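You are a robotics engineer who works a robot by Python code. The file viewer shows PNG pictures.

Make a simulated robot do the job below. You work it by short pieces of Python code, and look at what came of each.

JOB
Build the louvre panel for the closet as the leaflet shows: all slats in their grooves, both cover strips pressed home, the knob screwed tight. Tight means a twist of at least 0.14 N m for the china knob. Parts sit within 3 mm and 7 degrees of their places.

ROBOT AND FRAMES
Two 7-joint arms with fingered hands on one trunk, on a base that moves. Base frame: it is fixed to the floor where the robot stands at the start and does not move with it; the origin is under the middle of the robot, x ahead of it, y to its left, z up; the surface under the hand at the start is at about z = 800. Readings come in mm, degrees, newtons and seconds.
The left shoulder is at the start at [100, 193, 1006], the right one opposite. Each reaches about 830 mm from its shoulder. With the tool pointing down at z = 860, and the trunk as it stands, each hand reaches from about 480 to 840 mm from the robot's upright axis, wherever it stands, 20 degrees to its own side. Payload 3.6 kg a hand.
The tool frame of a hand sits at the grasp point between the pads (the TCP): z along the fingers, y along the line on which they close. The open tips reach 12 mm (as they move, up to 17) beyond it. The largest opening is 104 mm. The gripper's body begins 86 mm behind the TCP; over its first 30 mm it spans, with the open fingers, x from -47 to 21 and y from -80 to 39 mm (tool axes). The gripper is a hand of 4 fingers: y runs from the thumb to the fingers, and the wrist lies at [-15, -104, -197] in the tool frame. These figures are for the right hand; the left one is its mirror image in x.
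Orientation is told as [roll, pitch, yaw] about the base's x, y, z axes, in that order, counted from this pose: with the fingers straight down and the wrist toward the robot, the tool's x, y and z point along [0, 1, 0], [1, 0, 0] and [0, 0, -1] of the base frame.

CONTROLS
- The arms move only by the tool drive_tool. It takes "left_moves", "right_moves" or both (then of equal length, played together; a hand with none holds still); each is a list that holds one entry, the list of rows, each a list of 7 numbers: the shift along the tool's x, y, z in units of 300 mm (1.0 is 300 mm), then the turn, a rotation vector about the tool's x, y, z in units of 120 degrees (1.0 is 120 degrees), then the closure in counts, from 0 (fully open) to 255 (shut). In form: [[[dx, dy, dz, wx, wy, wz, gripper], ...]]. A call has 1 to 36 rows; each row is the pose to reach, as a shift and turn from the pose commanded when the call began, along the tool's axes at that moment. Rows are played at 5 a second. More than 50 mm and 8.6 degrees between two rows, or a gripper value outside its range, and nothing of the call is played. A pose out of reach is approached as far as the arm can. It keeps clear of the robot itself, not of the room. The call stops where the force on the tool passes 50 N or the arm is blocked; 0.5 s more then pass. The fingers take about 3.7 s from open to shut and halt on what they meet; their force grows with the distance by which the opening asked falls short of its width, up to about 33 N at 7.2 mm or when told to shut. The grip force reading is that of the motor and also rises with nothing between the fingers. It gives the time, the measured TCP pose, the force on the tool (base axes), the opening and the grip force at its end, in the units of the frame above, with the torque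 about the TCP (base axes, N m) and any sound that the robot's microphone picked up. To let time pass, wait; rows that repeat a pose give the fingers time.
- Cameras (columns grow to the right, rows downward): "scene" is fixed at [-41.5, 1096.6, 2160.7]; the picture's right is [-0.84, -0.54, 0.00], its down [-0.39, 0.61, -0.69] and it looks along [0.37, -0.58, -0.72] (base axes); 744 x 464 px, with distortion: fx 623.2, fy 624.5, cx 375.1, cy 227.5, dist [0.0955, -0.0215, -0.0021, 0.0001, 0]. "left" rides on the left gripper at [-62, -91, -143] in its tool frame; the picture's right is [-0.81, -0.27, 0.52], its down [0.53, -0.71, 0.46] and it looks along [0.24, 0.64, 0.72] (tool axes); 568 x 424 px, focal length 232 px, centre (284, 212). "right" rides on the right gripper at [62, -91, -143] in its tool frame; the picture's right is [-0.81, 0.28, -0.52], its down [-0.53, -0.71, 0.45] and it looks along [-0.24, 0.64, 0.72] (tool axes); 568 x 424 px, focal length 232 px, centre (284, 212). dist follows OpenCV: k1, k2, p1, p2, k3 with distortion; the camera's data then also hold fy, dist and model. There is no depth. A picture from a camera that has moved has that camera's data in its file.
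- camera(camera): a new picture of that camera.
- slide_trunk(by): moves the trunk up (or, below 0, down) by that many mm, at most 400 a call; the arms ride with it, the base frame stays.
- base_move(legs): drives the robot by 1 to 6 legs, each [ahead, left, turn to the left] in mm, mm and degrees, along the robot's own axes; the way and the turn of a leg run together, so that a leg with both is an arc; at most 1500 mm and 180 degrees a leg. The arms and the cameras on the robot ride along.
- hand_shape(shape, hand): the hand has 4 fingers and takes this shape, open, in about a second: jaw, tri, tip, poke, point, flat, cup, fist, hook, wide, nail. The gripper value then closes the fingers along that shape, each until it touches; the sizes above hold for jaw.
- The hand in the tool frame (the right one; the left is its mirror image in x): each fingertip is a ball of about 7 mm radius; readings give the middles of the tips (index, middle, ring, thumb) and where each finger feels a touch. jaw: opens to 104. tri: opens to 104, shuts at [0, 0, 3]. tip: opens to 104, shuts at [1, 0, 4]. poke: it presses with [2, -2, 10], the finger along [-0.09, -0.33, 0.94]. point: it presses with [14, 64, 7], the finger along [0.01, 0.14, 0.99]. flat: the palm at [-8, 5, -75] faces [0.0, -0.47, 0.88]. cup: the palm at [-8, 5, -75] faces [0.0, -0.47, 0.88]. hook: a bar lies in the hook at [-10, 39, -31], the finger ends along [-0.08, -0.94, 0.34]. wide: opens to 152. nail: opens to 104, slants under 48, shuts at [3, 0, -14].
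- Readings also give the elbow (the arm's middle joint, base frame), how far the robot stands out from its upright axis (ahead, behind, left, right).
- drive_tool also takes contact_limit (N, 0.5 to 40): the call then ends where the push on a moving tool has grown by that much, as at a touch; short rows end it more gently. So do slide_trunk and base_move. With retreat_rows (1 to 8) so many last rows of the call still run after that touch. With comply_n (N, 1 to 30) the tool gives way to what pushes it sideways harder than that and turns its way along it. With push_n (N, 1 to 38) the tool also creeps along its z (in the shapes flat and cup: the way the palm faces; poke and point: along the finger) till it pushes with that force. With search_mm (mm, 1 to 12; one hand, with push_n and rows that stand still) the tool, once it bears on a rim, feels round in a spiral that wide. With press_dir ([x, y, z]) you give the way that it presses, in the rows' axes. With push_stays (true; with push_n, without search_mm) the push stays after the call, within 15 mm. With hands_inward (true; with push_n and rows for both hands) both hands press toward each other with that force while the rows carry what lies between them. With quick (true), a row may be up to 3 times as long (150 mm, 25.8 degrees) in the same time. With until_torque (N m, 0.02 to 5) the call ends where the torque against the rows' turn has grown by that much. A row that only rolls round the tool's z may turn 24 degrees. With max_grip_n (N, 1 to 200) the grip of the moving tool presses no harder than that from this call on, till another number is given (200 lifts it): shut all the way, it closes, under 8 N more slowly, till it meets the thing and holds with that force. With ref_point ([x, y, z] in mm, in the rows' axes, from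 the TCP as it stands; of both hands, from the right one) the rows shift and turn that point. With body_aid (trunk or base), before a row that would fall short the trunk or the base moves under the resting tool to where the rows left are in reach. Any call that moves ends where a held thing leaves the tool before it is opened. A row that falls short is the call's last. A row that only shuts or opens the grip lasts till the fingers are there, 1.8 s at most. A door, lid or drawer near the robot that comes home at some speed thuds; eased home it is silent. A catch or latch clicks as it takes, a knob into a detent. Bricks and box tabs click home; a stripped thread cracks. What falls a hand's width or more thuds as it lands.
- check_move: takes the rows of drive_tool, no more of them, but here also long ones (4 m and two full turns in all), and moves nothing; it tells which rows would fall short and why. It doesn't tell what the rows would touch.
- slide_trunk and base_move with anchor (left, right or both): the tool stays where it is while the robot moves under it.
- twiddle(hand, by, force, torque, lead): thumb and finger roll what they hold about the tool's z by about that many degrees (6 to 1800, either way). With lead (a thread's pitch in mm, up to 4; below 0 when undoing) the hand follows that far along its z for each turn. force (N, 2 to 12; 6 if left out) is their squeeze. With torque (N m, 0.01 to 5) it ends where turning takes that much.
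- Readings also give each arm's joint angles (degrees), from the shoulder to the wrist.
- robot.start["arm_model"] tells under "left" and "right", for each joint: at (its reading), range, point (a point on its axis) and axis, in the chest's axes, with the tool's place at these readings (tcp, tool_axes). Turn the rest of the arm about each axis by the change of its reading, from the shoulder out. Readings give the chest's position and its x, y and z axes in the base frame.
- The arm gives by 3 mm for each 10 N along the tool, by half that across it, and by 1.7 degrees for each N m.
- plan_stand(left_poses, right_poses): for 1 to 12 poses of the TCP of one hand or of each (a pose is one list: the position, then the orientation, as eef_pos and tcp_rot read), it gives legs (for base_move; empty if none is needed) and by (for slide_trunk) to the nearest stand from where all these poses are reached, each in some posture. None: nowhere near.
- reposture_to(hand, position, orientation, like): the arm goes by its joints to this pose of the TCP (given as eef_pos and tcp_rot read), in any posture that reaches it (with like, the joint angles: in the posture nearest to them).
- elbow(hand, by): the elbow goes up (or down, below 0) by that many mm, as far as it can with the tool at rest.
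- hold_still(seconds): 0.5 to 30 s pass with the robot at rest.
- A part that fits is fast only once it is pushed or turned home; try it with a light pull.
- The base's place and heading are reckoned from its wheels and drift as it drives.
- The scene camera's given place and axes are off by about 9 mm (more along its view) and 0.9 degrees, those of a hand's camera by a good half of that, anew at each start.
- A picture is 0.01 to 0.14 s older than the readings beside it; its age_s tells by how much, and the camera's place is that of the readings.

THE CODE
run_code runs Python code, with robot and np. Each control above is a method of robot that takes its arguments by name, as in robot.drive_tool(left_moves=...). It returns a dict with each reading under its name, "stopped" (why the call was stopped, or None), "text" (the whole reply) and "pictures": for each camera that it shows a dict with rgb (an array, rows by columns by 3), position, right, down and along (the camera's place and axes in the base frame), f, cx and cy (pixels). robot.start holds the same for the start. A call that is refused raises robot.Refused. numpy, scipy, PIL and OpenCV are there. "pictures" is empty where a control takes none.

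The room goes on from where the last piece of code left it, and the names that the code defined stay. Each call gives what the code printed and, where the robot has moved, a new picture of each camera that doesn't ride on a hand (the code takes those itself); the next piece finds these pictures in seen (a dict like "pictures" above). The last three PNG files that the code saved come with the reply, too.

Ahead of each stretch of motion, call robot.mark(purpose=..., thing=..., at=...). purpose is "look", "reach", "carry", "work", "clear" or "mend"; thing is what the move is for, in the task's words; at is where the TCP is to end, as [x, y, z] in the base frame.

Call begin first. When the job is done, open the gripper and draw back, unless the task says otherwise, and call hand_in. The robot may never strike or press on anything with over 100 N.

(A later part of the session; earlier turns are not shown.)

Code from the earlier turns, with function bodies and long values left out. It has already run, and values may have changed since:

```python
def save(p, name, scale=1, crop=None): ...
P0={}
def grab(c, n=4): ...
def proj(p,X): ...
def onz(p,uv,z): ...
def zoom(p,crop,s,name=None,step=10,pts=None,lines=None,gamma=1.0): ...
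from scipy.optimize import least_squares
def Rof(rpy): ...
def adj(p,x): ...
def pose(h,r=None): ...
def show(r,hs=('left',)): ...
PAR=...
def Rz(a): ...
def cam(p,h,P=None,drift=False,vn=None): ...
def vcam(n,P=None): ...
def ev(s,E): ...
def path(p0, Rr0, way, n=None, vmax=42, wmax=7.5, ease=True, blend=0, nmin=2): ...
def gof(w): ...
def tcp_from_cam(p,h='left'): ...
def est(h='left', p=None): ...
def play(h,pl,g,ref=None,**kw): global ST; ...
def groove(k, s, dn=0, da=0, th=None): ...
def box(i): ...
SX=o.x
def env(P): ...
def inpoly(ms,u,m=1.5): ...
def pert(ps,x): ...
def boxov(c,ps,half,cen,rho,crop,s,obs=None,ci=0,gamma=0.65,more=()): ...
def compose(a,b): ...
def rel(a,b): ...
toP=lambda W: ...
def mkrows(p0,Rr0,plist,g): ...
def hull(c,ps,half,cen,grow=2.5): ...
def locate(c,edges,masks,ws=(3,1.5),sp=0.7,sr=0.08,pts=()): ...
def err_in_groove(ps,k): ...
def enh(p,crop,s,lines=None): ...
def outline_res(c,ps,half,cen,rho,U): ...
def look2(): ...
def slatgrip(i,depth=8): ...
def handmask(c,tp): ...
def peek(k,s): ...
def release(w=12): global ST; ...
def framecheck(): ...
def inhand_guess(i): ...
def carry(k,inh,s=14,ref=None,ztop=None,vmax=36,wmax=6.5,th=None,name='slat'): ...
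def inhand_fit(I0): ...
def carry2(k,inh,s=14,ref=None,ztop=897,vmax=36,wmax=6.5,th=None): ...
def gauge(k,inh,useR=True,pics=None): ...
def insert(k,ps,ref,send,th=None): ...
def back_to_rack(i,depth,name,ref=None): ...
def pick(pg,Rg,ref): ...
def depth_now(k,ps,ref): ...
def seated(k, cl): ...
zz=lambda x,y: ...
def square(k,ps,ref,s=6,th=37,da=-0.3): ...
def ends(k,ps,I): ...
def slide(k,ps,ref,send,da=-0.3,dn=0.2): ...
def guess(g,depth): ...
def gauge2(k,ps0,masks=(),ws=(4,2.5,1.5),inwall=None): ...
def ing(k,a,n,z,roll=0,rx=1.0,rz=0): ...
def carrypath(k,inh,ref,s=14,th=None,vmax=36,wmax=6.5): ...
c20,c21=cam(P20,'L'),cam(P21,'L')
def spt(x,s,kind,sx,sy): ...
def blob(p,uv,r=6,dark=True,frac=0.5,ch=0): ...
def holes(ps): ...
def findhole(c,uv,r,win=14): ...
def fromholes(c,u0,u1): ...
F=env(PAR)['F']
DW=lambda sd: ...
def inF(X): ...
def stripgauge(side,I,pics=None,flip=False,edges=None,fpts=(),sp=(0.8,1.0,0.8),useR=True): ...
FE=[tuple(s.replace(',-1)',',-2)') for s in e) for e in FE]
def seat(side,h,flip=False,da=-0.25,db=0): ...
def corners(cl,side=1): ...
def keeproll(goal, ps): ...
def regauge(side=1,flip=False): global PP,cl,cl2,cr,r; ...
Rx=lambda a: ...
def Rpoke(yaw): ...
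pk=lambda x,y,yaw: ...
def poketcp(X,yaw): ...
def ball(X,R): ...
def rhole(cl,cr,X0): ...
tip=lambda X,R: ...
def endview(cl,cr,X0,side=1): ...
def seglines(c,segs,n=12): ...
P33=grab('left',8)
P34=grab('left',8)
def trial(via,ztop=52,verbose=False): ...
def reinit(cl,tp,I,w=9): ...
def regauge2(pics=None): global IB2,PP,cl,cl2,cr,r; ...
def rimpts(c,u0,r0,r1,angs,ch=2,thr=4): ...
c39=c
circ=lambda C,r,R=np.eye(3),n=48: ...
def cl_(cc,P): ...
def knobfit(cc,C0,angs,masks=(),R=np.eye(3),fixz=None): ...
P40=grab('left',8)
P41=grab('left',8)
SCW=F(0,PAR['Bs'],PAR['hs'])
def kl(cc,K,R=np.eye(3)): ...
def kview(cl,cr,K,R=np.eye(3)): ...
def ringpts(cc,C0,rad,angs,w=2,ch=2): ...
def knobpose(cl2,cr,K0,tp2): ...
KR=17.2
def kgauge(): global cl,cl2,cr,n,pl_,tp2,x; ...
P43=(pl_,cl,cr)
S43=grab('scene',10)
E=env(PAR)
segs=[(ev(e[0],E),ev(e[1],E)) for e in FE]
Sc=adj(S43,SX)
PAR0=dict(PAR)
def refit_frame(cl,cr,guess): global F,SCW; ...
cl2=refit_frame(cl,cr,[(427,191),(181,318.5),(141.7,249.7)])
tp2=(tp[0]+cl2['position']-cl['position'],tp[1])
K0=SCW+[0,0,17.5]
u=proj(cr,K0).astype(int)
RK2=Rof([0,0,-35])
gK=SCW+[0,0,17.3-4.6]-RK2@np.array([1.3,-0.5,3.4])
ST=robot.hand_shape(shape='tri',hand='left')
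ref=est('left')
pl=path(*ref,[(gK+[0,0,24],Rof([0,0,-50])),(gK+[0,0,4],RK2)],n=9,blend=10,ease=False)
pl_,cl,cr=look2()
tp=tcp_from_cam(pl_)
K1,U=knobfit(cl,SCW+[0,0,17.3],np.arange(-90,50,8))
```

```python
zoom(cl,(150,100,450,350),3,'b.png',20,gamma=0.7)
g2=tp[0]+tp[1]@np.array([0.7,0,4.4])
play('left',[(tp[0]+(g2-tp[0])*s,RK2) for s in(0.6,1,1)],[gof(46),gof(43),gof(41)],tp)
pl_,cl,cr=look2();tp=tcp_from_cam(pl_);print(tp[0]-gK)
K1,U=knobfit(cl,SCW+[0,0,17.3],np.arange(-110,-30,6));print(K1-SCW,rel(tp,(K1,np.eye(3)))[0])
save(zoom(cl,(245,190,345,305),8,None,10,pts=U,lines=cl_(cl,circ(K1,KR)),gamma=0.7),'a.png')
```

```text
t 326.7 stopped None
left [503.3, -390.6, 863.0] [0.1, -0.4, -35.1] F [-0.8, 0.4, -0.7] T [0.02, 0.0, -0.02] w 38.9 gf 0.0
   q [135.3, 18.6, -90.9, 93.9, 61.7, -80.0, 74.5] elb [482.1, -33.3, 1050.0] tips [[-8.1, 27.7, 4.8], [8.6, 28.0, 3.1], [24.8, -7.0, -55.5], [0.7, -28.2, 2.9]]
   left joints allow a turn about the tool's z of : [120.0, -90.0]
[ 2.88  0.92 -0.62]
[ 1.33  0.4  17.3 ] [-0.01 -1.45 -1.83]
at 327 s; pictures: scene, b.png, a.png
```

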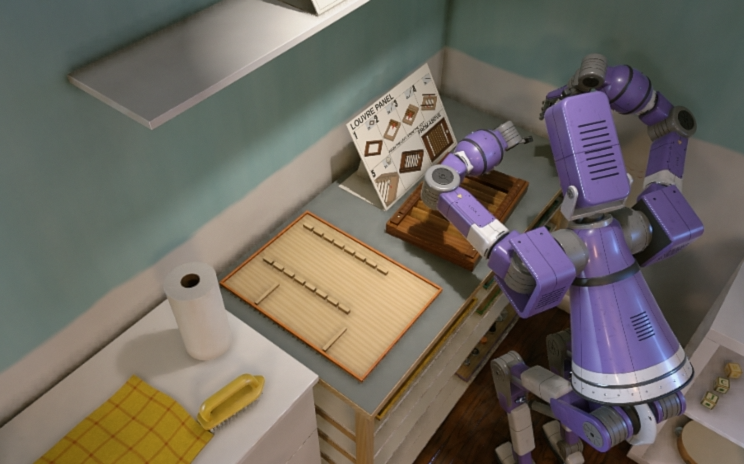

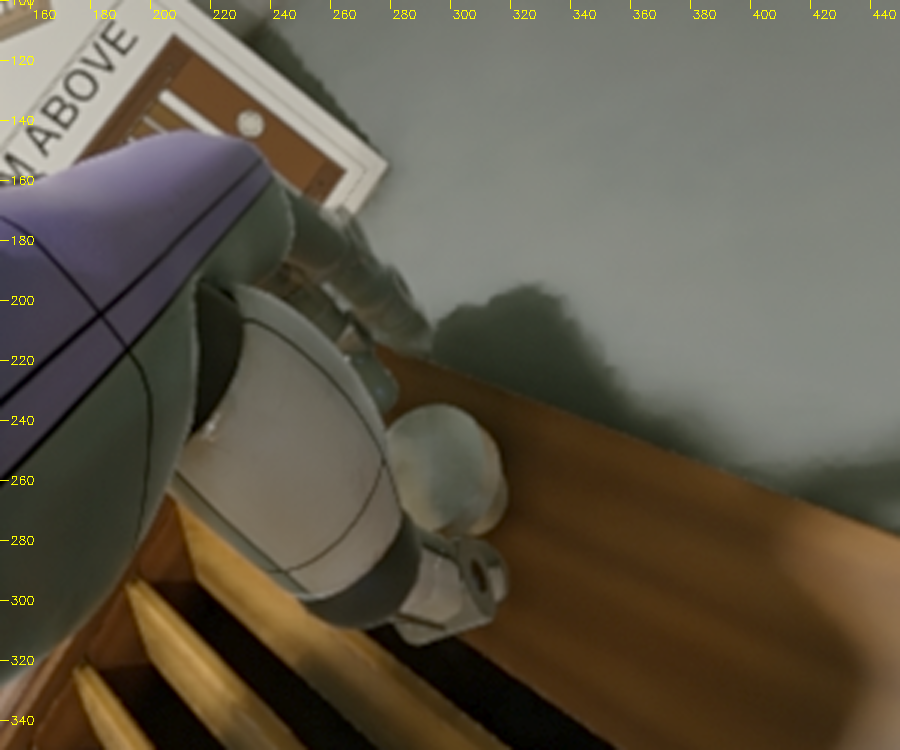

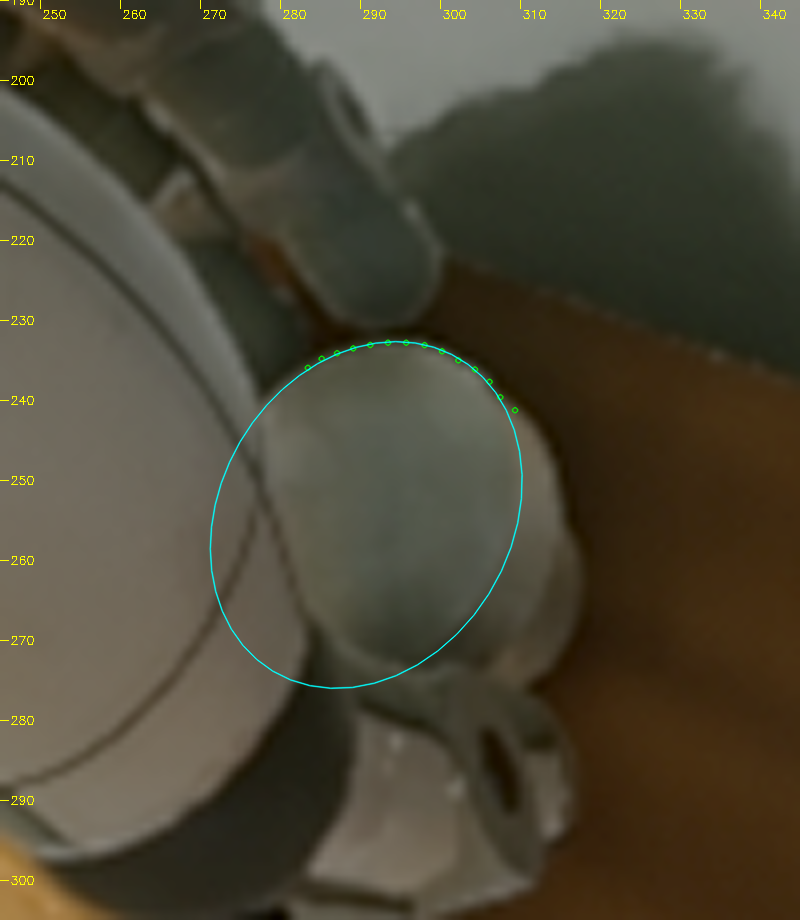

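```python
ST=robot.drive_tool(left_moves=[[[0,-1.5/300,0,0,0,0,g_] for g_ in(gof(38),255,255)]],max_grip_n=14);show(ST)
pl_,cl,cr=look2();tp=tcp_from_cam(pl_)
K1,U=knobfit(cl,SCW+[0,0,17.3],np.arange(-80,-30,5));print(K1-SCW,rel(tp,(K1,np.eye(3)))[0])
save(zoom(cl,(245,190,345,305),8,None,10,pts=U,lines=cl_(cl,circ(K1,KR)),gamma=0.7),'a.png')
Ts=[robot.camera(camera='left').get('left_wrist_torque') for i in range(6)];print(Ts)
```

```text
t 328.4 stopped None
left [501.5, -387.5, 863.8] [0.1, -0.4, -35.1] F [0.0, -0.5, 0.5] T [-0.01, 0.0, -0.03] w 25.7 gf 14.5
   q [135.2, 18.8, -90.9, 94.4, 61.6, -80.1, 74.7] elb [481.4, -29.5, 1049.3] tips [[-9.9, 18.8, 3.4], [9.0, 19.7, 3.5], [25.6, -7.3, -61.5], [0.4, -22.0, 3.1]]
   left_mean force : [-0.11, -0.1, 0.0]
   left_touch : [[-5.9, 14.4, 4.4], [7.3, 15.0, 2.4], None, [0.6, -16.8, 3.2]]
   right_mean force : [-0.07, -0.02, 0.12]
   left joints allow a turn about the tool's z of : [120.0, -90.0]
[ 1.39  0.42 17.3 ] [-0.01  0.41 -1.29]
[None, None, None, None, None, None]
at 328 s; pictures: scene, a.png
```

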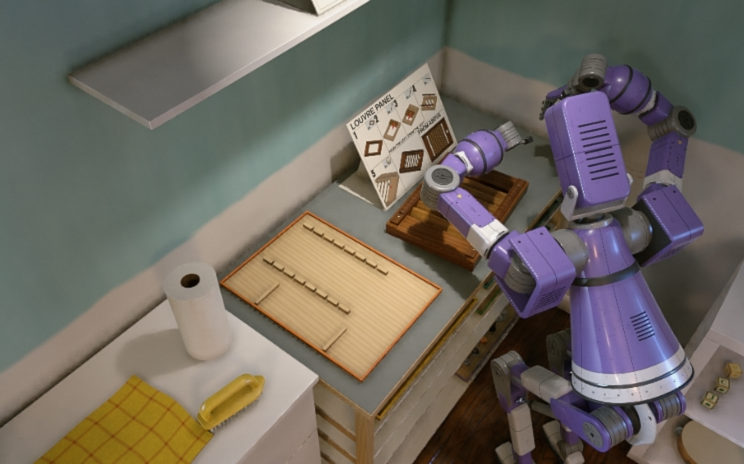

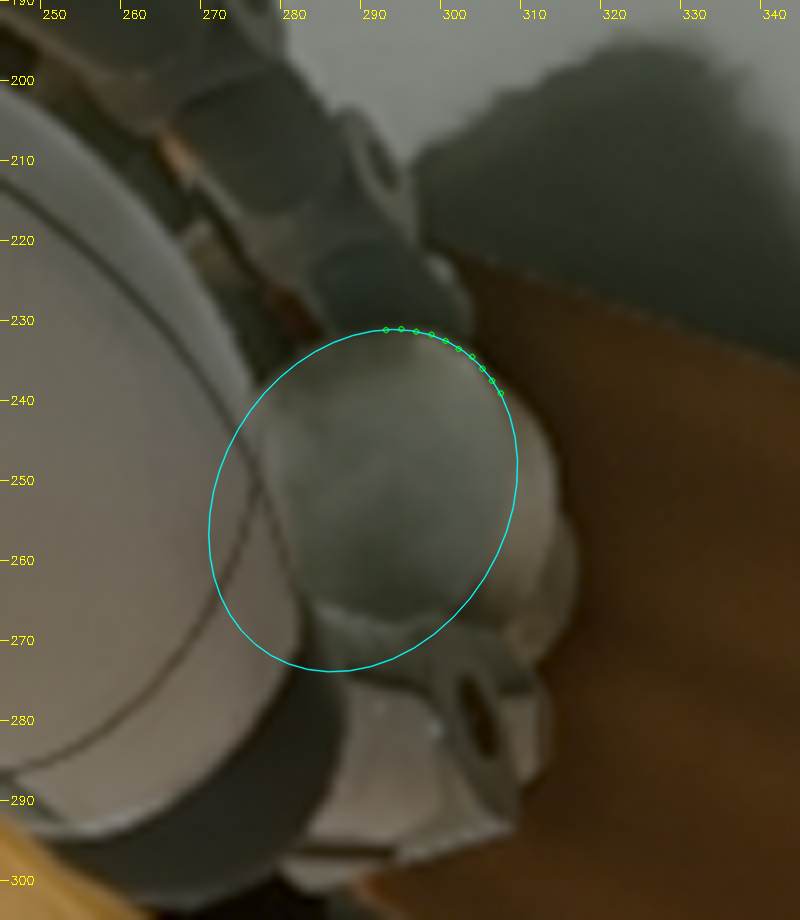

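```python
robot.mark(purpose='work',thing='knob',at=(pose('left')[0]-[0,0,0.4]).tolist())
def turn(angs,**kw):
    global ST
    rows=[[0,0,a/360*1.3/300,0,0,a/120,255] for a in map(float,angs)]
    t=robot.check_move(left_moves=[rows])['text']
    if 'every row' not in t: raise Exception(t)
    ST=robot.drive_tool(left_moves=[rows],**kw);show(ST)
turn(np.cumsum([2]*8+[3.4]*28),until_torque=0.12)
pl_,cl,cr=look2()
zoom(cl,(150,60,568,424),2.5,'a.png',20,gamma=0.7);zoom(cr,(0,30,240,300),3.5,'b.png',20,gamma=0.7)
print(blob(cr,(141.7,249.7),5,False,ch=2)[0],blob(P43[2],(141.7,249.7),5,False,ch=2)[0])
```

```text
t 330.0 stopped stopped in row 5 (left hand): the torque grew by the amount asked; the commanded pose is now the measured one
left [501.6, -388.6, 864.5] [0.3, -0.2, -42.7] F [0.4, 0.3, -0.1] T [0.01, -0.02, 0.14] w 25.7 gf 14.3
   q [134.4, 20.9, -89.9, 95.0, 62.8, -75.9, 66.6] elb [482.1, -21.5, 1046.3] tips [[-7.4, 19.2, 4.2], [8.6, 19.3, 2.7], [25.0, -4.2, -66.0], [-1.5, -22.3, 3.7]]
   left_touch : [[-7.4, 15.4, 3.8], [8.0, 14.5, 3.0], None, [-2.5, -16.4, 3.2]]
   left joints allow a turn about the tool's z of : [110.0, -100.0]
   stopped in row 5 (left hand) : the torque grew by the amount asked; the commanded pose is now the measured one
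[141.72 249.84] [141.71 249.86]
at 330 s; pictures: scene, a.png, b.png
```

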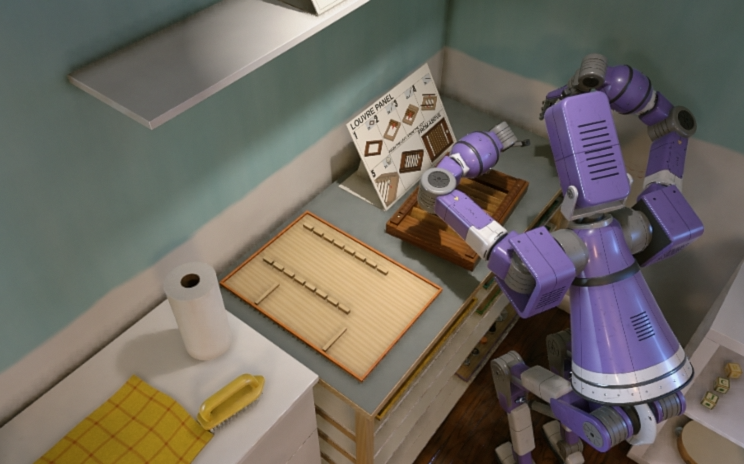

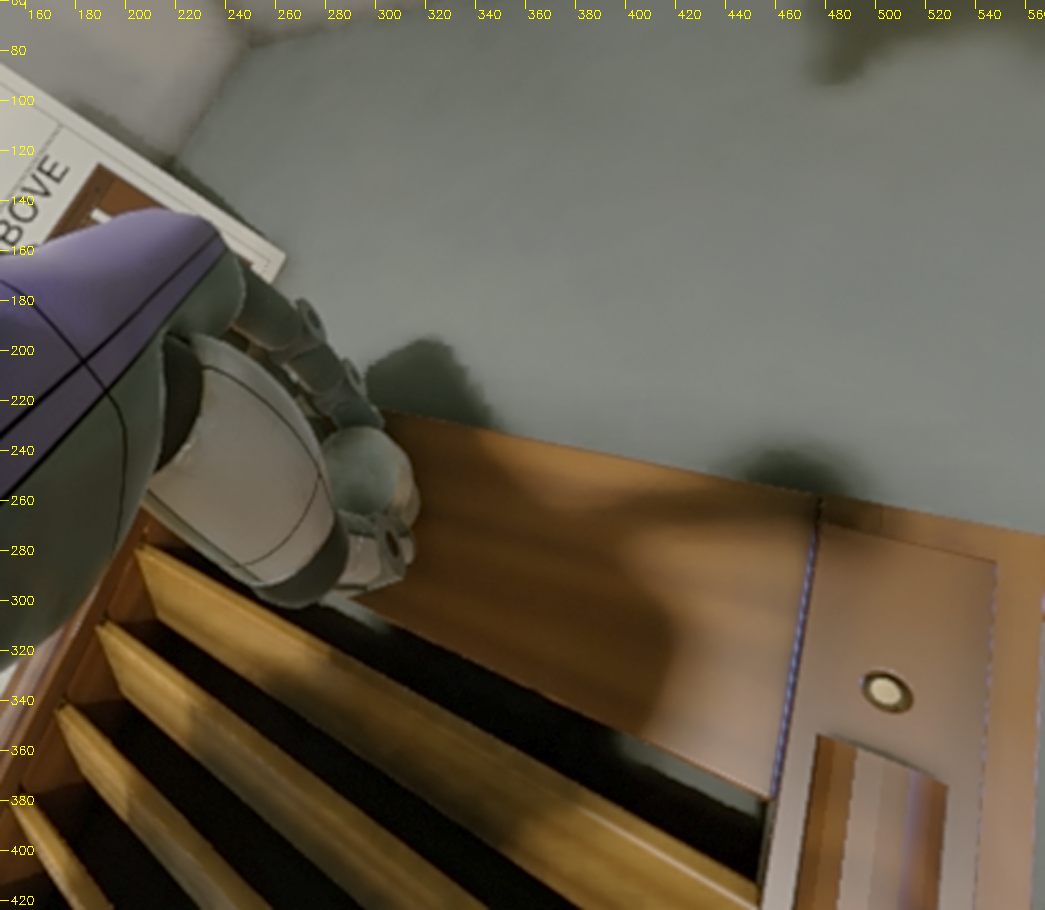

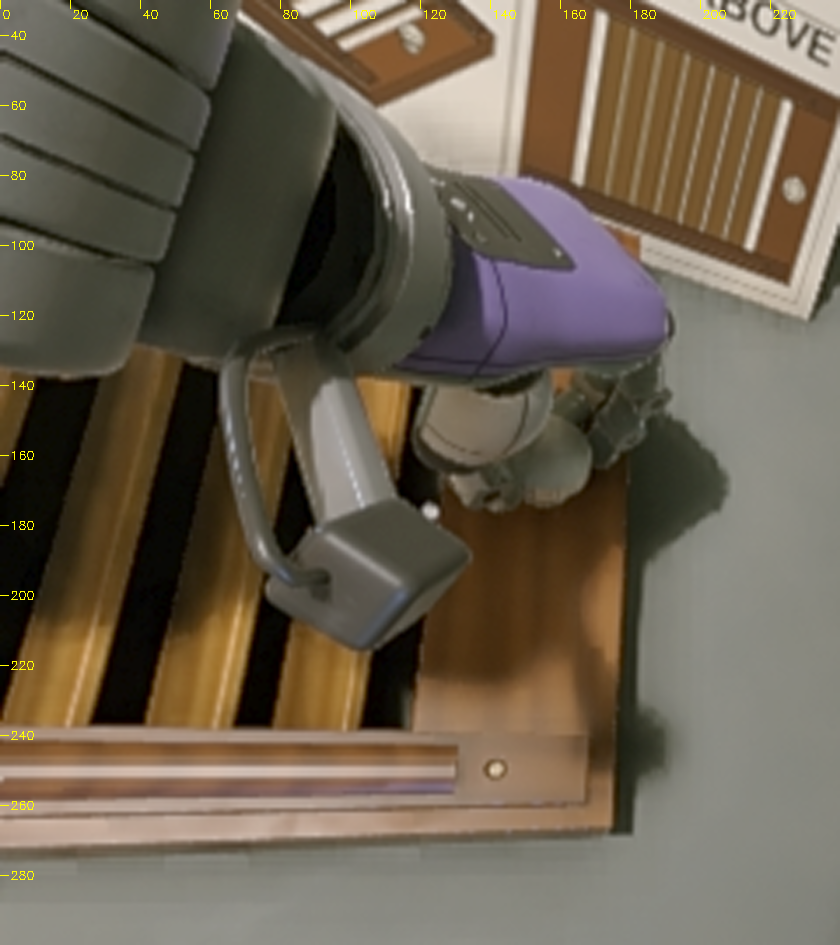

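```python
turn([1,2,3,4],until_torque=0.1)
pl_,cl,cr=look2();print(blob(cr,(141.7,249.7),5,False,ch=2)[0])
t=robot.camera(camera='left');print([k for k in t if k!='pictures'],t['text'][:300])
```

```text
t 331.1 stopped stopped in row 4 (left hand): the torque grew by the amount asked; the commanded pose is now the measured one
left [501.7, -388.6, 864.6] [0.3, -0.3, -44.8] F [-1.3, 0.4, -0.5] T [0.0, 0.01, 0.22] w 25.2 gf 13.2
   q [134.1, 21.4, -89.5, 95.1, 63.2, -74.8, 64.2] elb [482.3, -17.0, 1044.9] tips [[-9.6, 18.0, 3.4], [9.9, 19.1, 4.2], [25.0, -4.2, -66.0], [-1.5, -22.3, 3.7]]
   left_touch : [[-7.2, 15.0, 3.9], [8.4, 14.1, 4.7], None, [-1.9, -17.8, 2.3]]
   left joints allow a turn about the tool's z of : [110.0, -100.0]
   stopped in row 4 (left hand) : the torque grew by the amount asked; the commanded pose is now the measured one
[141.7  249.75]
['stopped', 'text', 'taken'] taken
at 331 s; pictures: scene
```

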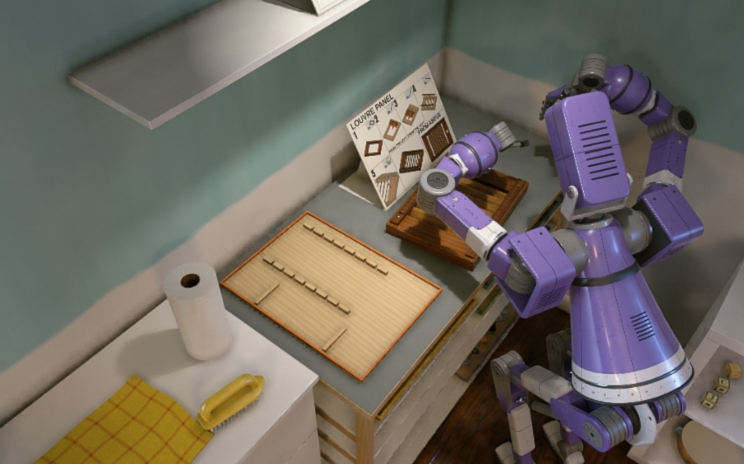

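```python
ST=robot.hold_still(seconds=0.5);show(ST)
c34=cam(P34,'L');c33=cam(P33,'L')
save(np.hstack([enh(c34,(402,178,447,223),15),enh(c21,(185,382,215,417),19)[:665][np.r_[0:665,[664]*10]]]),'a.png')
save(np.hstack([enh(c39,(285,330,325,370),16),enh(c39,(325,92,365,132),16)]),'b.png')
```

```text
t 331.6 stopped None
left [501.6, -388.6, 864.6] [0.3, -0.3, -44.8] F [-0.2, 0.5, 0.8] T [-0.03, -0.03, 0.2] w 24.9 gf 14.0
   q [134.1, 21.4, -89.5, 95.1, 63.2, -74.8, 64.3] elb [482.3, -17.0, 1044.9] tips [[-9.6, 18.0, 3.4], [9.9, 19.1, 4.2], [25.0, -4.2, -66.0], [-1.5, -22.3, 3.7]]
   left_mean force : [-0.43, 0.0, 0.46]
   left_touch : [[-6.8, 14.5, 3.5], [7.5, 13.8, 4.3], None, [-1.6, -16.1, 2.6]]
   right_mean force : [0.1, 0.35, 0.01]
at 332 s; pictures: scene, a.png, b.png
```

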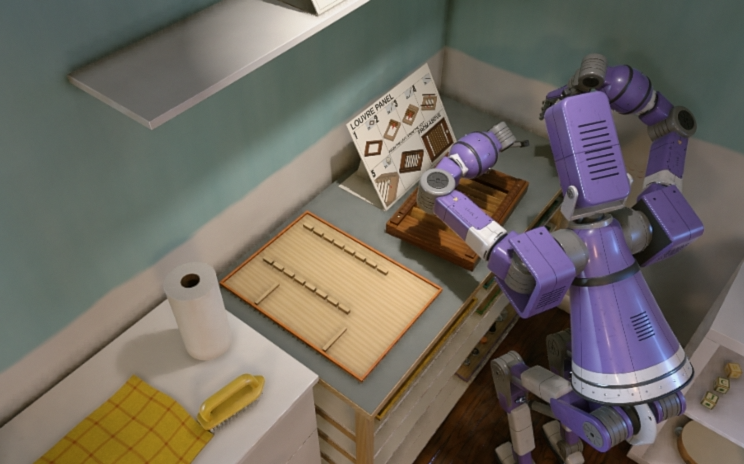

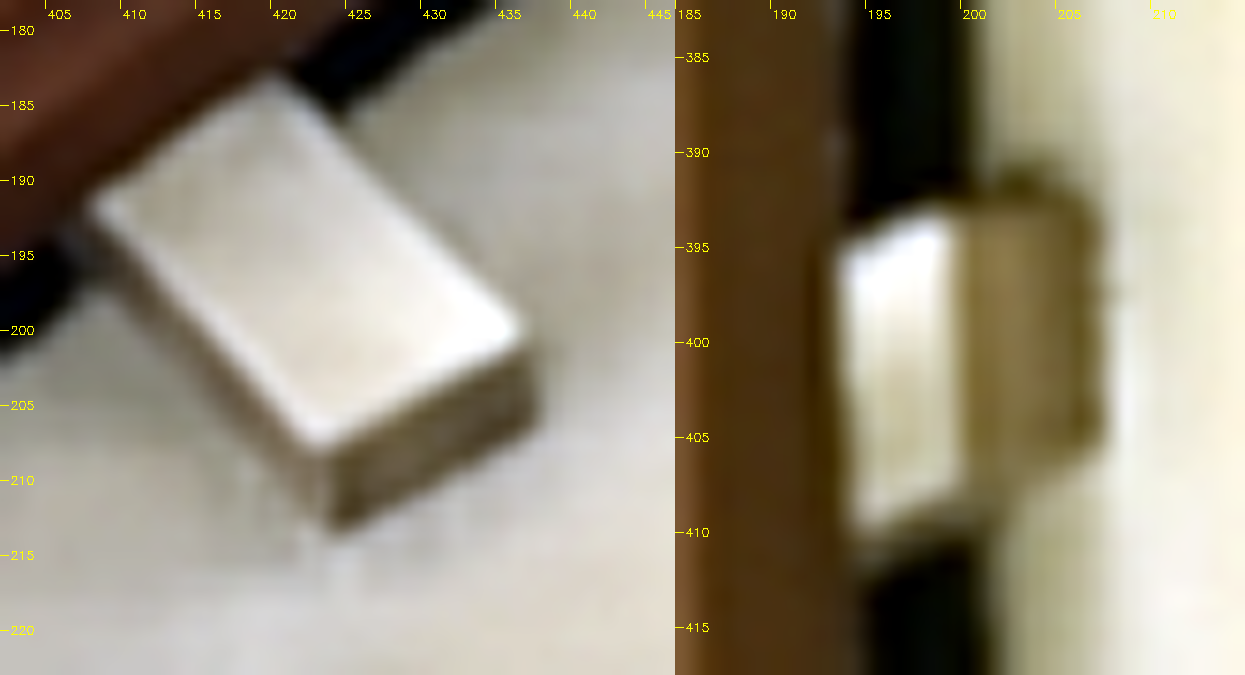

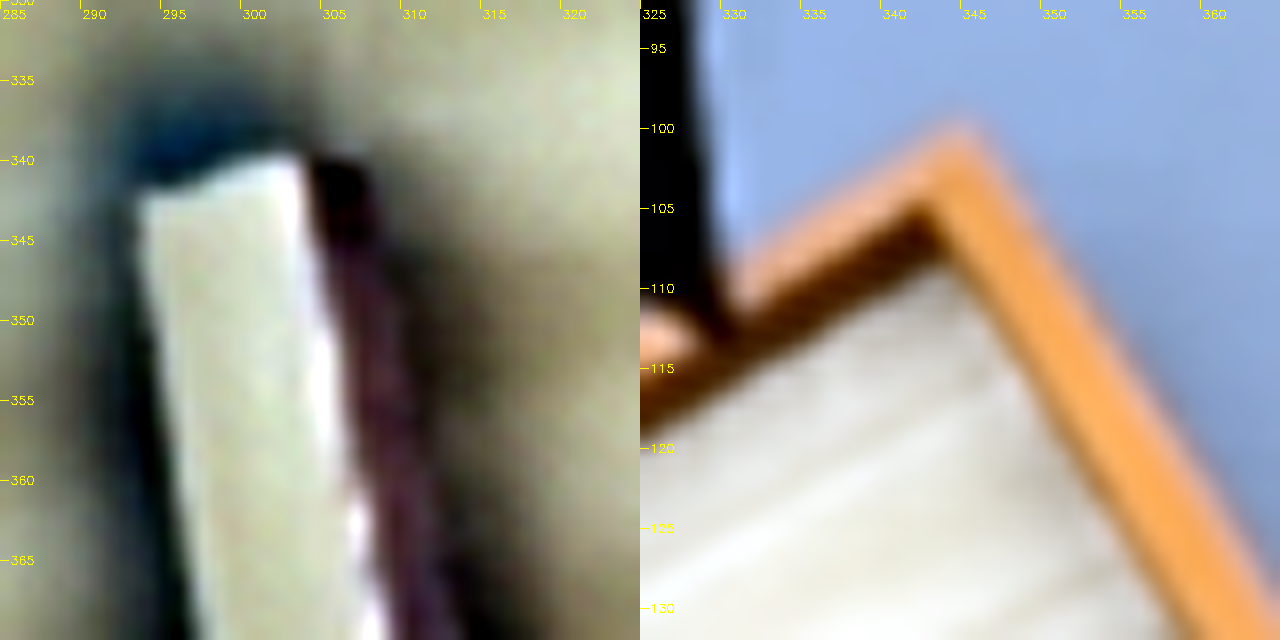

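```python
for cc,ut,ub in((c34,(423.3,208),(423.8,214)),(c34,(437.3,200.2),(438,206.4)),(c21,(199.8,392.6),(207,392.5))):
    T_=onz(cc,ut,816.0);hs=np.arange(5,16,.1);print('bearer height',hs[np.argmin([np.linalg.norm(proj(cc,T_-[0,0,h_])-ub) for h_ in hs])].round(1))
ref=est('left');out=(np.array([470,-190,985.]),Rof([0,0,-65]))
robot.mark(purpose='clear',thing='knob',at=out[0].tolist())
ST=robot.drive_tool(left_moves=[[[0,0,0,0,0,0,gof(46)]]]);show(ST)
if ST.get('left_touch') is None:
    pl=path(*ref,[(ref[0]+[0,0,55],ref[1]),out],blend=20,vmax=38)
    play('left',pl,list(np.linspace(gof(50),0,len(pl))),ref)
pl_,cl,cr=look2();S50=grab('scene',10)
zoom(cl,(150,60,568,424),3,'a.png',20,gamma=0.7);zoom(cr,(0,30,240,300),4.5,'b.png',20,gamma=0.7);zoom(S50,(320,50,560,290),5,'c.png',20,gamma=0.7)
```

```text
bearer height 8.6
bearer height 8.5
bearer height 7.8
t 333.2 stopped None
left [501.8, -388.6, 864.5] [0.3, -0.3, -45.0] F [-0.5, 0.1, -0.5] T [-0.01, -0.02, 0.01] w 46.1 gf 0.0
   q [134.1, 21.5, -89.5, 95.1, 63.3, -74.6, 63.9] elb [483.4, -19.6, 1045.4] tips [[-9.0, 31.5, 3.8], [9.5, 30.2, 4.5], [24.7, -6.3, -56.1], [-0.1, -31.3, 2.9]]
   left_mean force : [0.1, 0.0, 0.13]
   right_mean force : [0.07, 0.03, 0.3]
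   left joints allow a turn about the tool's z of : [110.0, -100.0]
t 335.7 stopped None
left [470.6, -188.8, 982.7] [-0.3, 0.2, -64.9] F [-0.8, -0.8, 0.7] T [-0.01, -0.03, 0.0] w 103.6 gf 0.1
   q [143.5, 57.1, -73.2, 121.8, 93.3, -79.9, 34.9] elb [467.6, 178.5, 1071.2] tips [[-8.9, 59.3, 2.9], [8.4, 59.0, 3.6], [24.7, -6.7, -54.5], [0.2, -60.1, 1.8]]
   left joints allow a turn about the tool's z of : [160.0, -110.0]
at 336 s; pictures: scene, a.png, b.png, c.png
```

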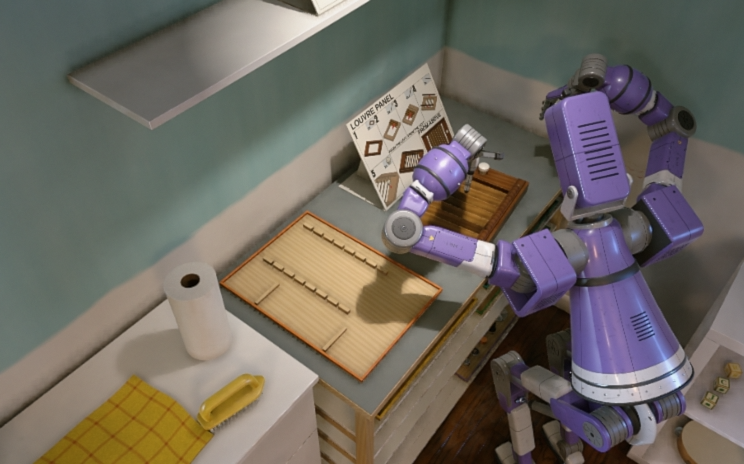

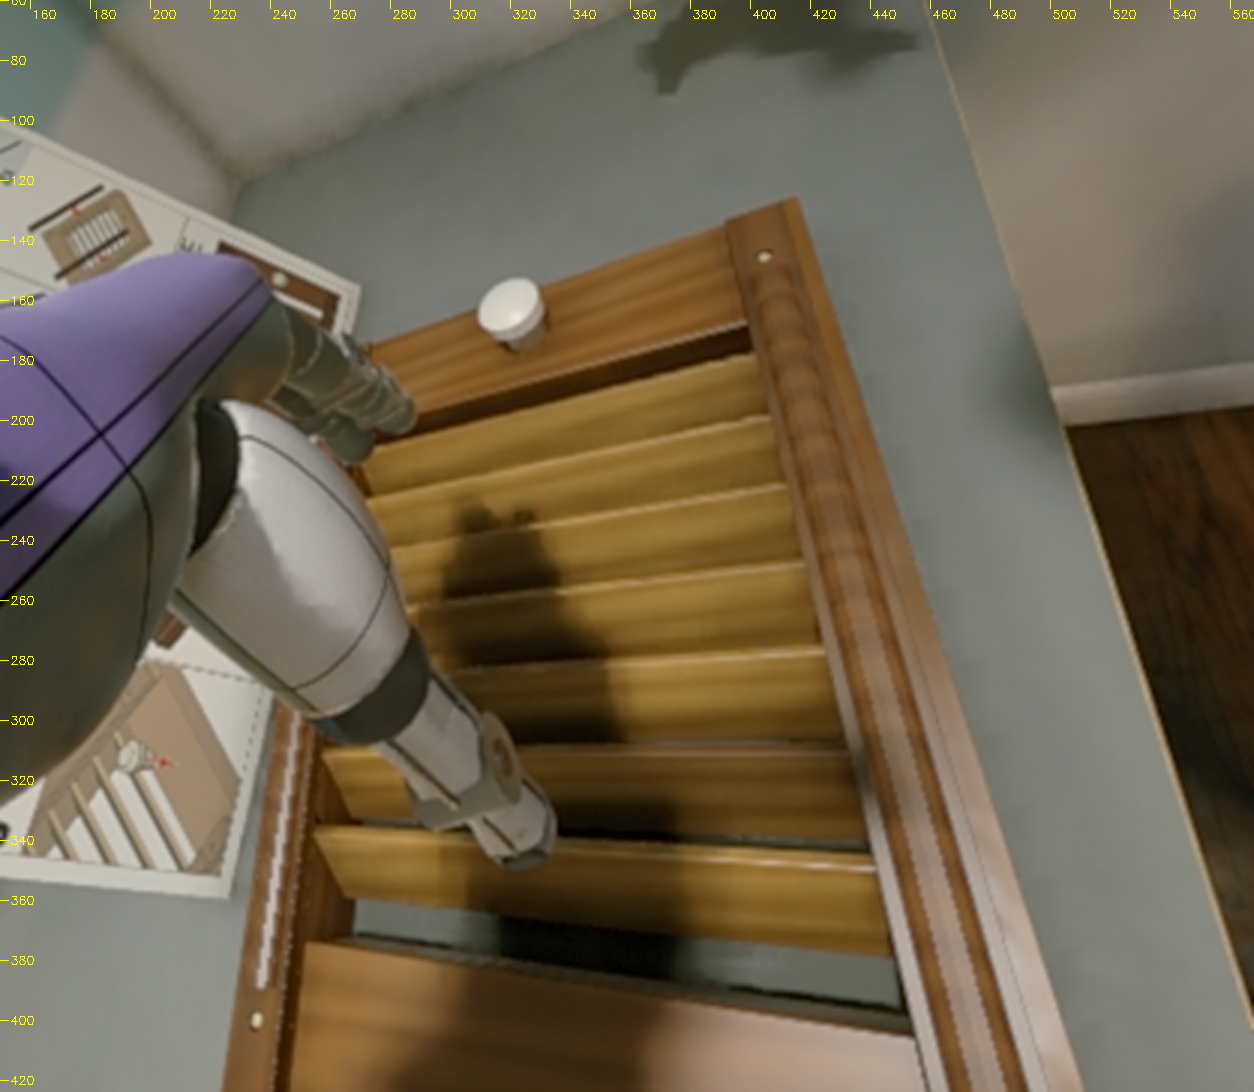

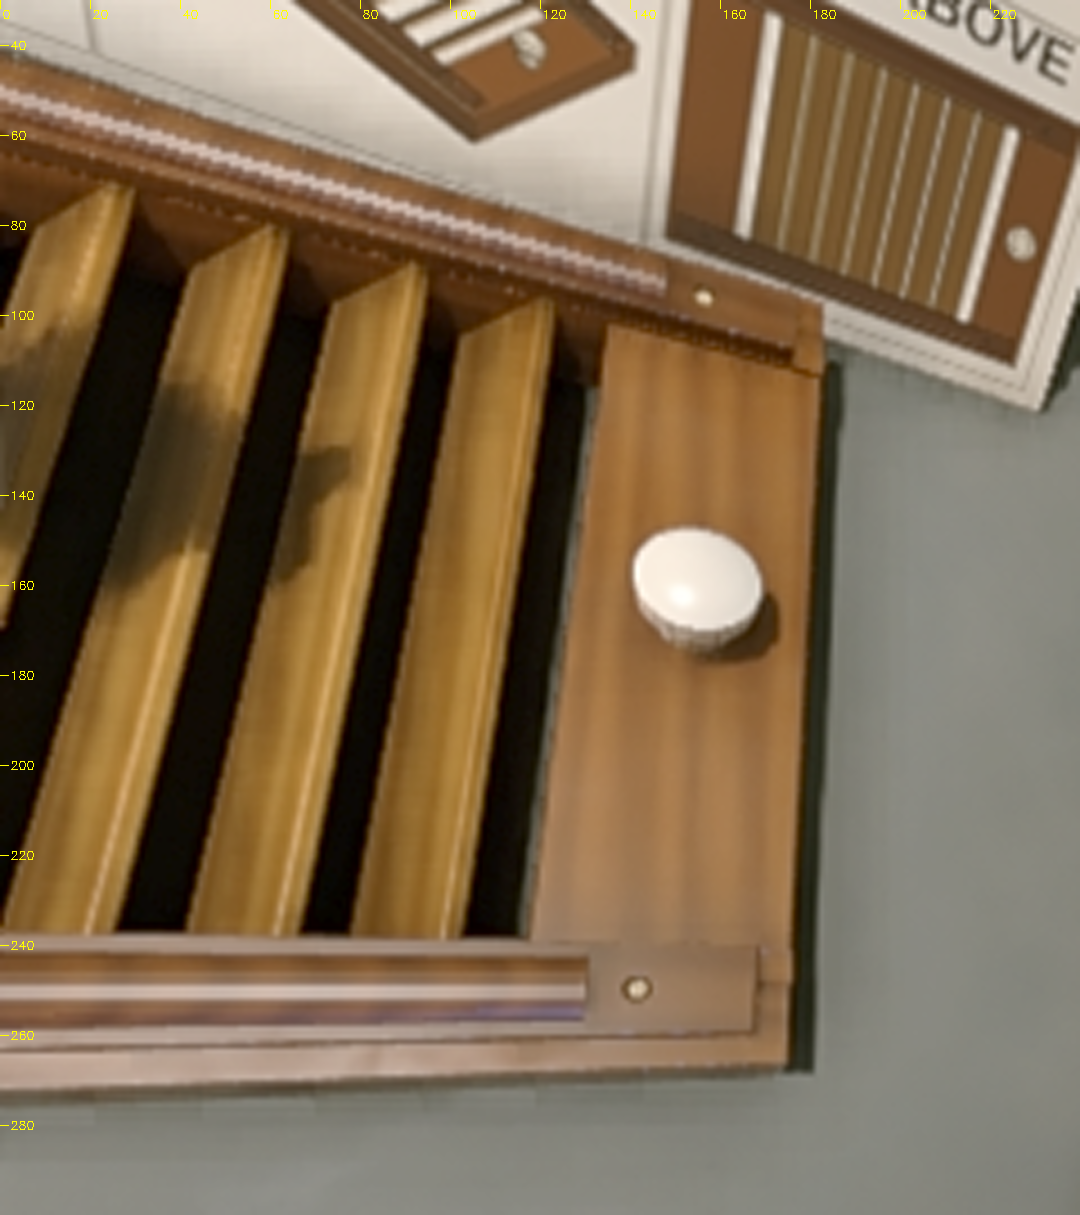

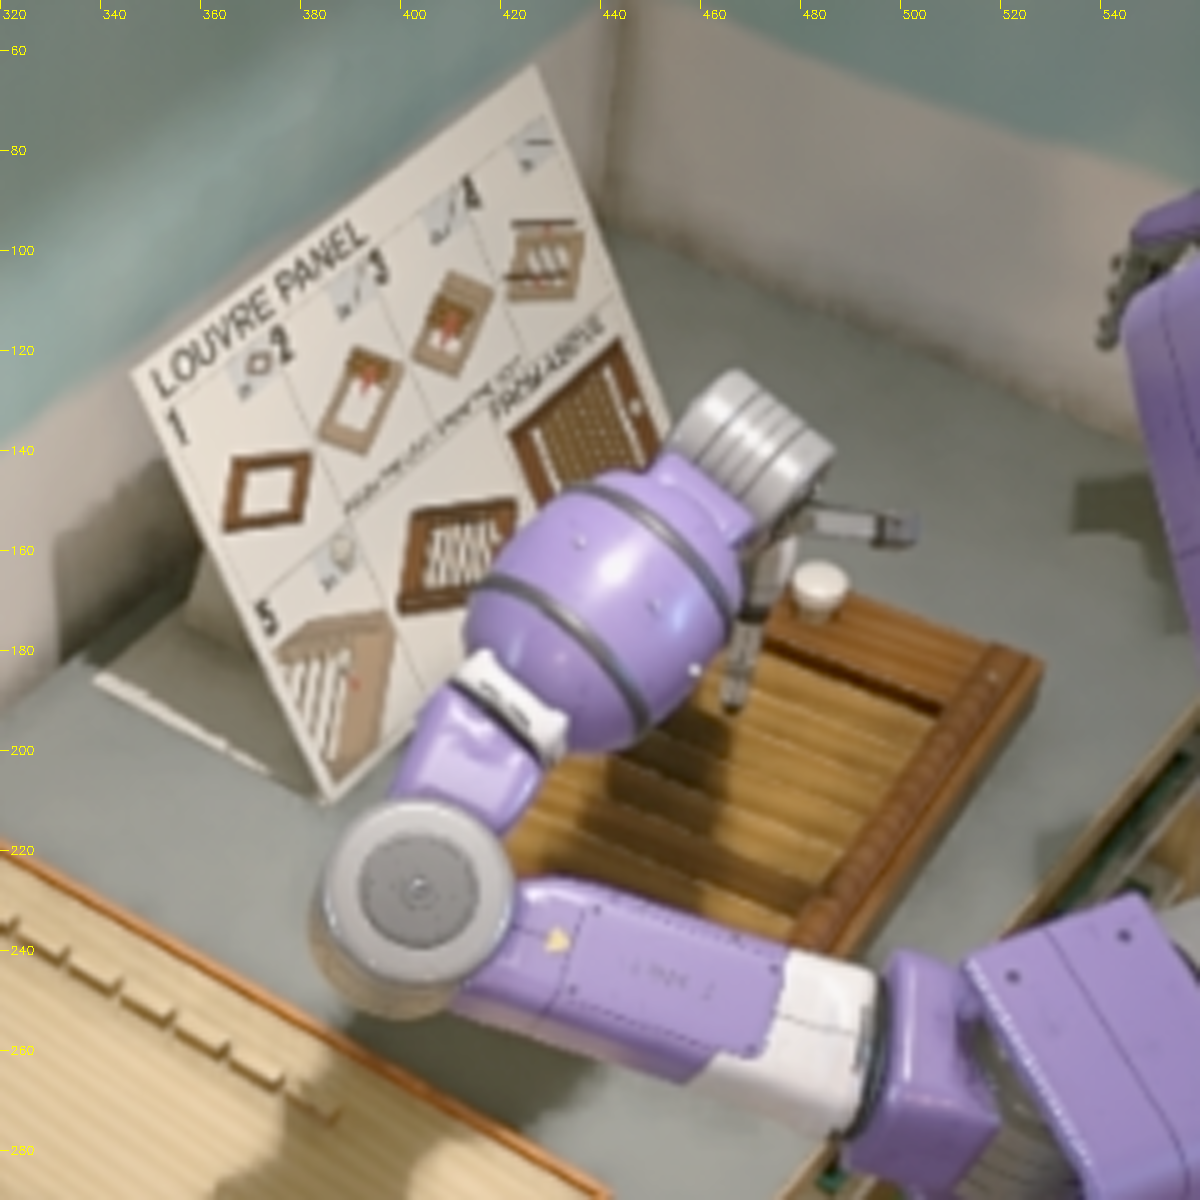

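```python
pl_=grab('left',24);cl=cam(pl_,'L');pr=grab('right',24);cr=dict(vcam('R2'));cr['rgb']=pr['rgb']
pts=[('F(-123.5,-159.5,8.3)',blob(cl,(404.8,145.7),5,False,ch=2)[0]),('F(123.4,159.4,8.3)',blob(cl,(235.5,400),6,False,ch=2)[0])]
BM=[[0,140],[240,140],[292,195],[300,280],[340,330],[335,355],[280,340],[200,300],[100,424],[0,424]]
cl2,segs=locate(cl,[FE[6],FE[8],FE[3],('F(-Ao,-Bo)','F(-Ao,120)'),('F(Ao,60)','F(Ao,180)'),FE[9]],[BM,[[300,145],[340,145],[340,182],[300,182]]],sp=1.0,sr=0.08,pts=pts)
rows=[]
for cc,s_,w in((cl2,18,17),(cr,18,17)):
    u=proj(cc,SCW+[0,0,6]).astype(int);crop=(u[0]-w,u[1]-w,u[0]+w,u[1]+w)
    rows.append(np.hstack([enh(cc,crop,s_),enh(cc,crop,s_,cl_(cc,circ(SCW+[0,0,17.3],17.2))+cl_(cc,circ(SCW-[0,0,11],11.5)))]))
save(np.vstack(rows),'a.png')
save(np.hstack([enh(P40,(280,225,330,285),14),enh(P41,(280,225,330,285),14)]),'b.png')
```

```text
cam fix [ 1.21  0.01 -1.45  0.01 -0.04 -0.05] n 155 med 0.18
at 336 s; pictures: a.png, b.png
```

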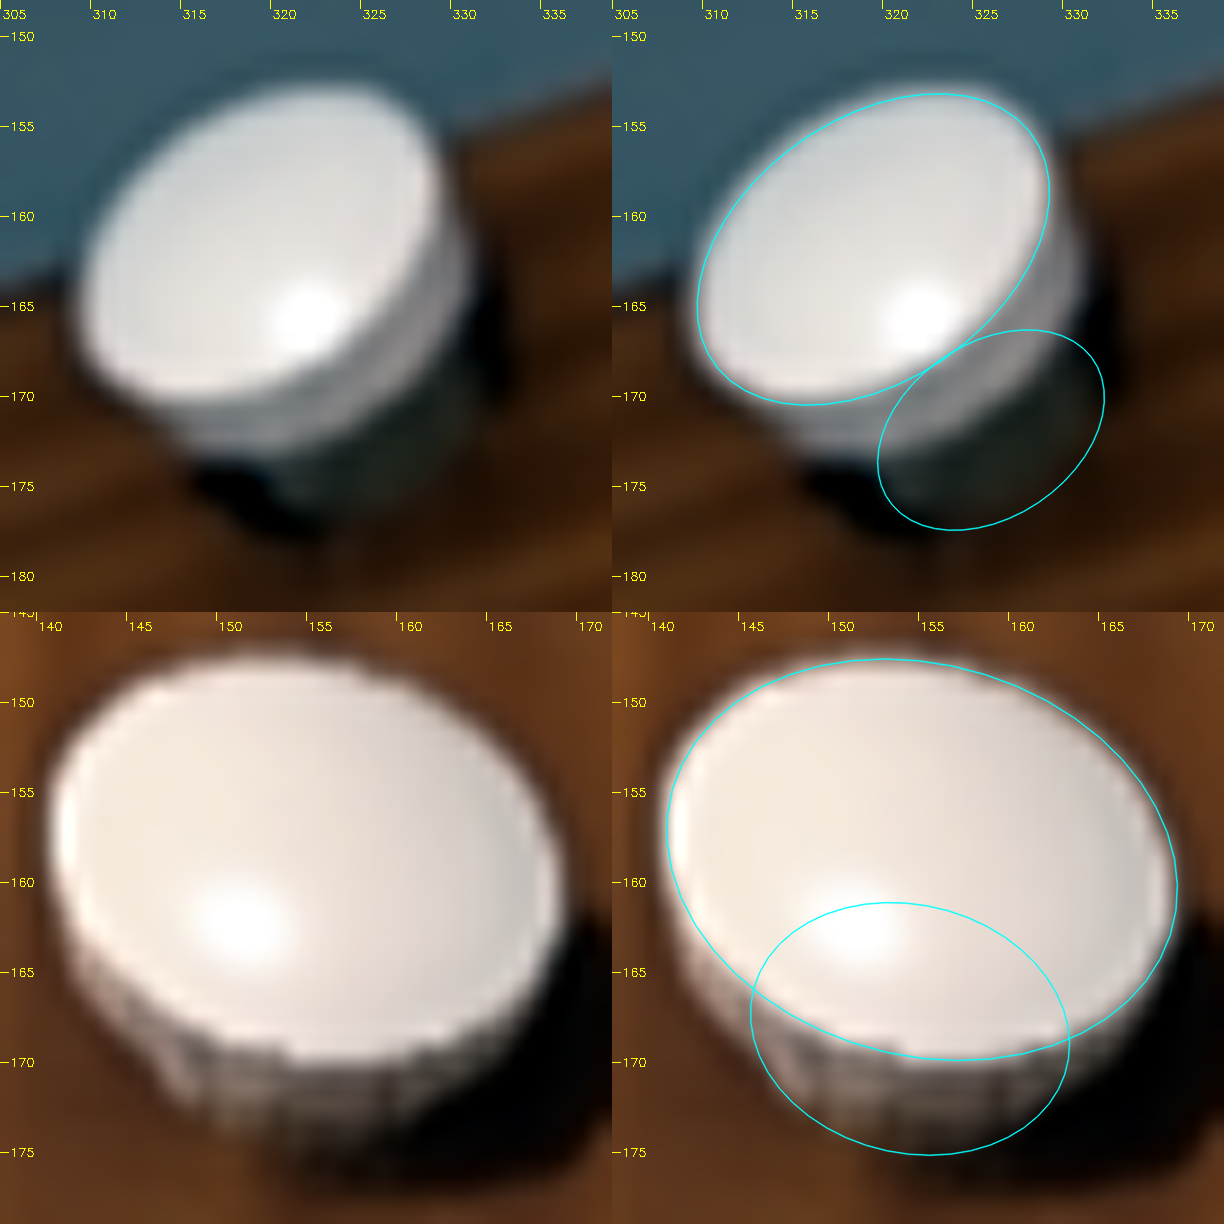

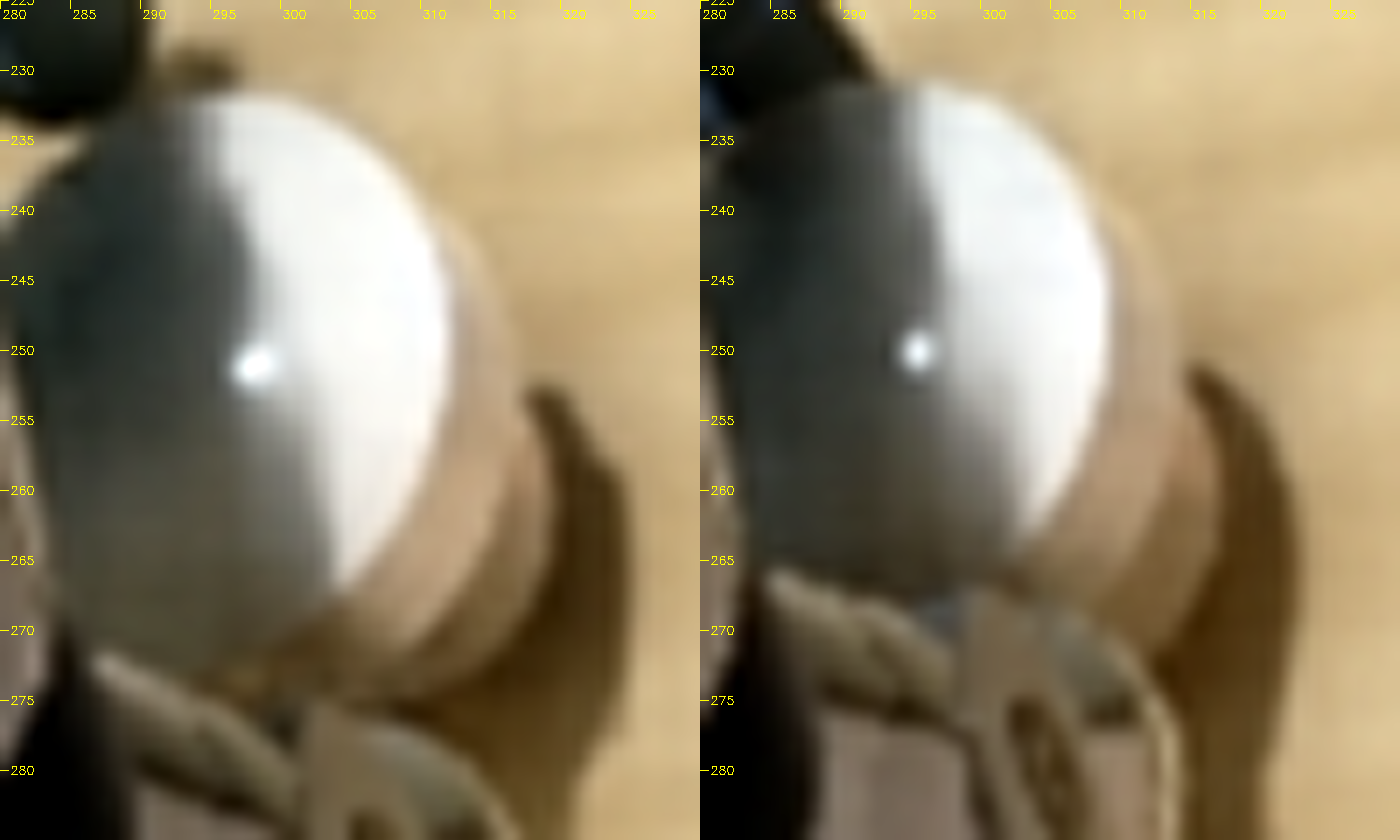

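```python
a,b=P0['scene']['rgb'].astype(float),S50['rgb'].astype(float);b*=np.median(a/(b+1),axis=(0,1))
d=np.clip(np.abs(a-b)*3,0,255).astype(np.uint8)
save(np.vstack([np.hstack([P0['scene']['rgb'],S50['rgb']]),np.hstack([d,np.zeros_like(d)])]),'a.png')
ln=[]
for k in range(7):
    g_=groove(k,-44,dn=0.7);ln.append(tuple(proj(cl2,g_[0]+g_[1]@np.array([sx*108,0,-37.5])) for sx in(-1,1)))
zoom(cl2,(220,110,520,424),4,'b.png',20,gamma=0.7,lines=ln)
```

```text
at 336 s; pictures: a.png, b.png
```

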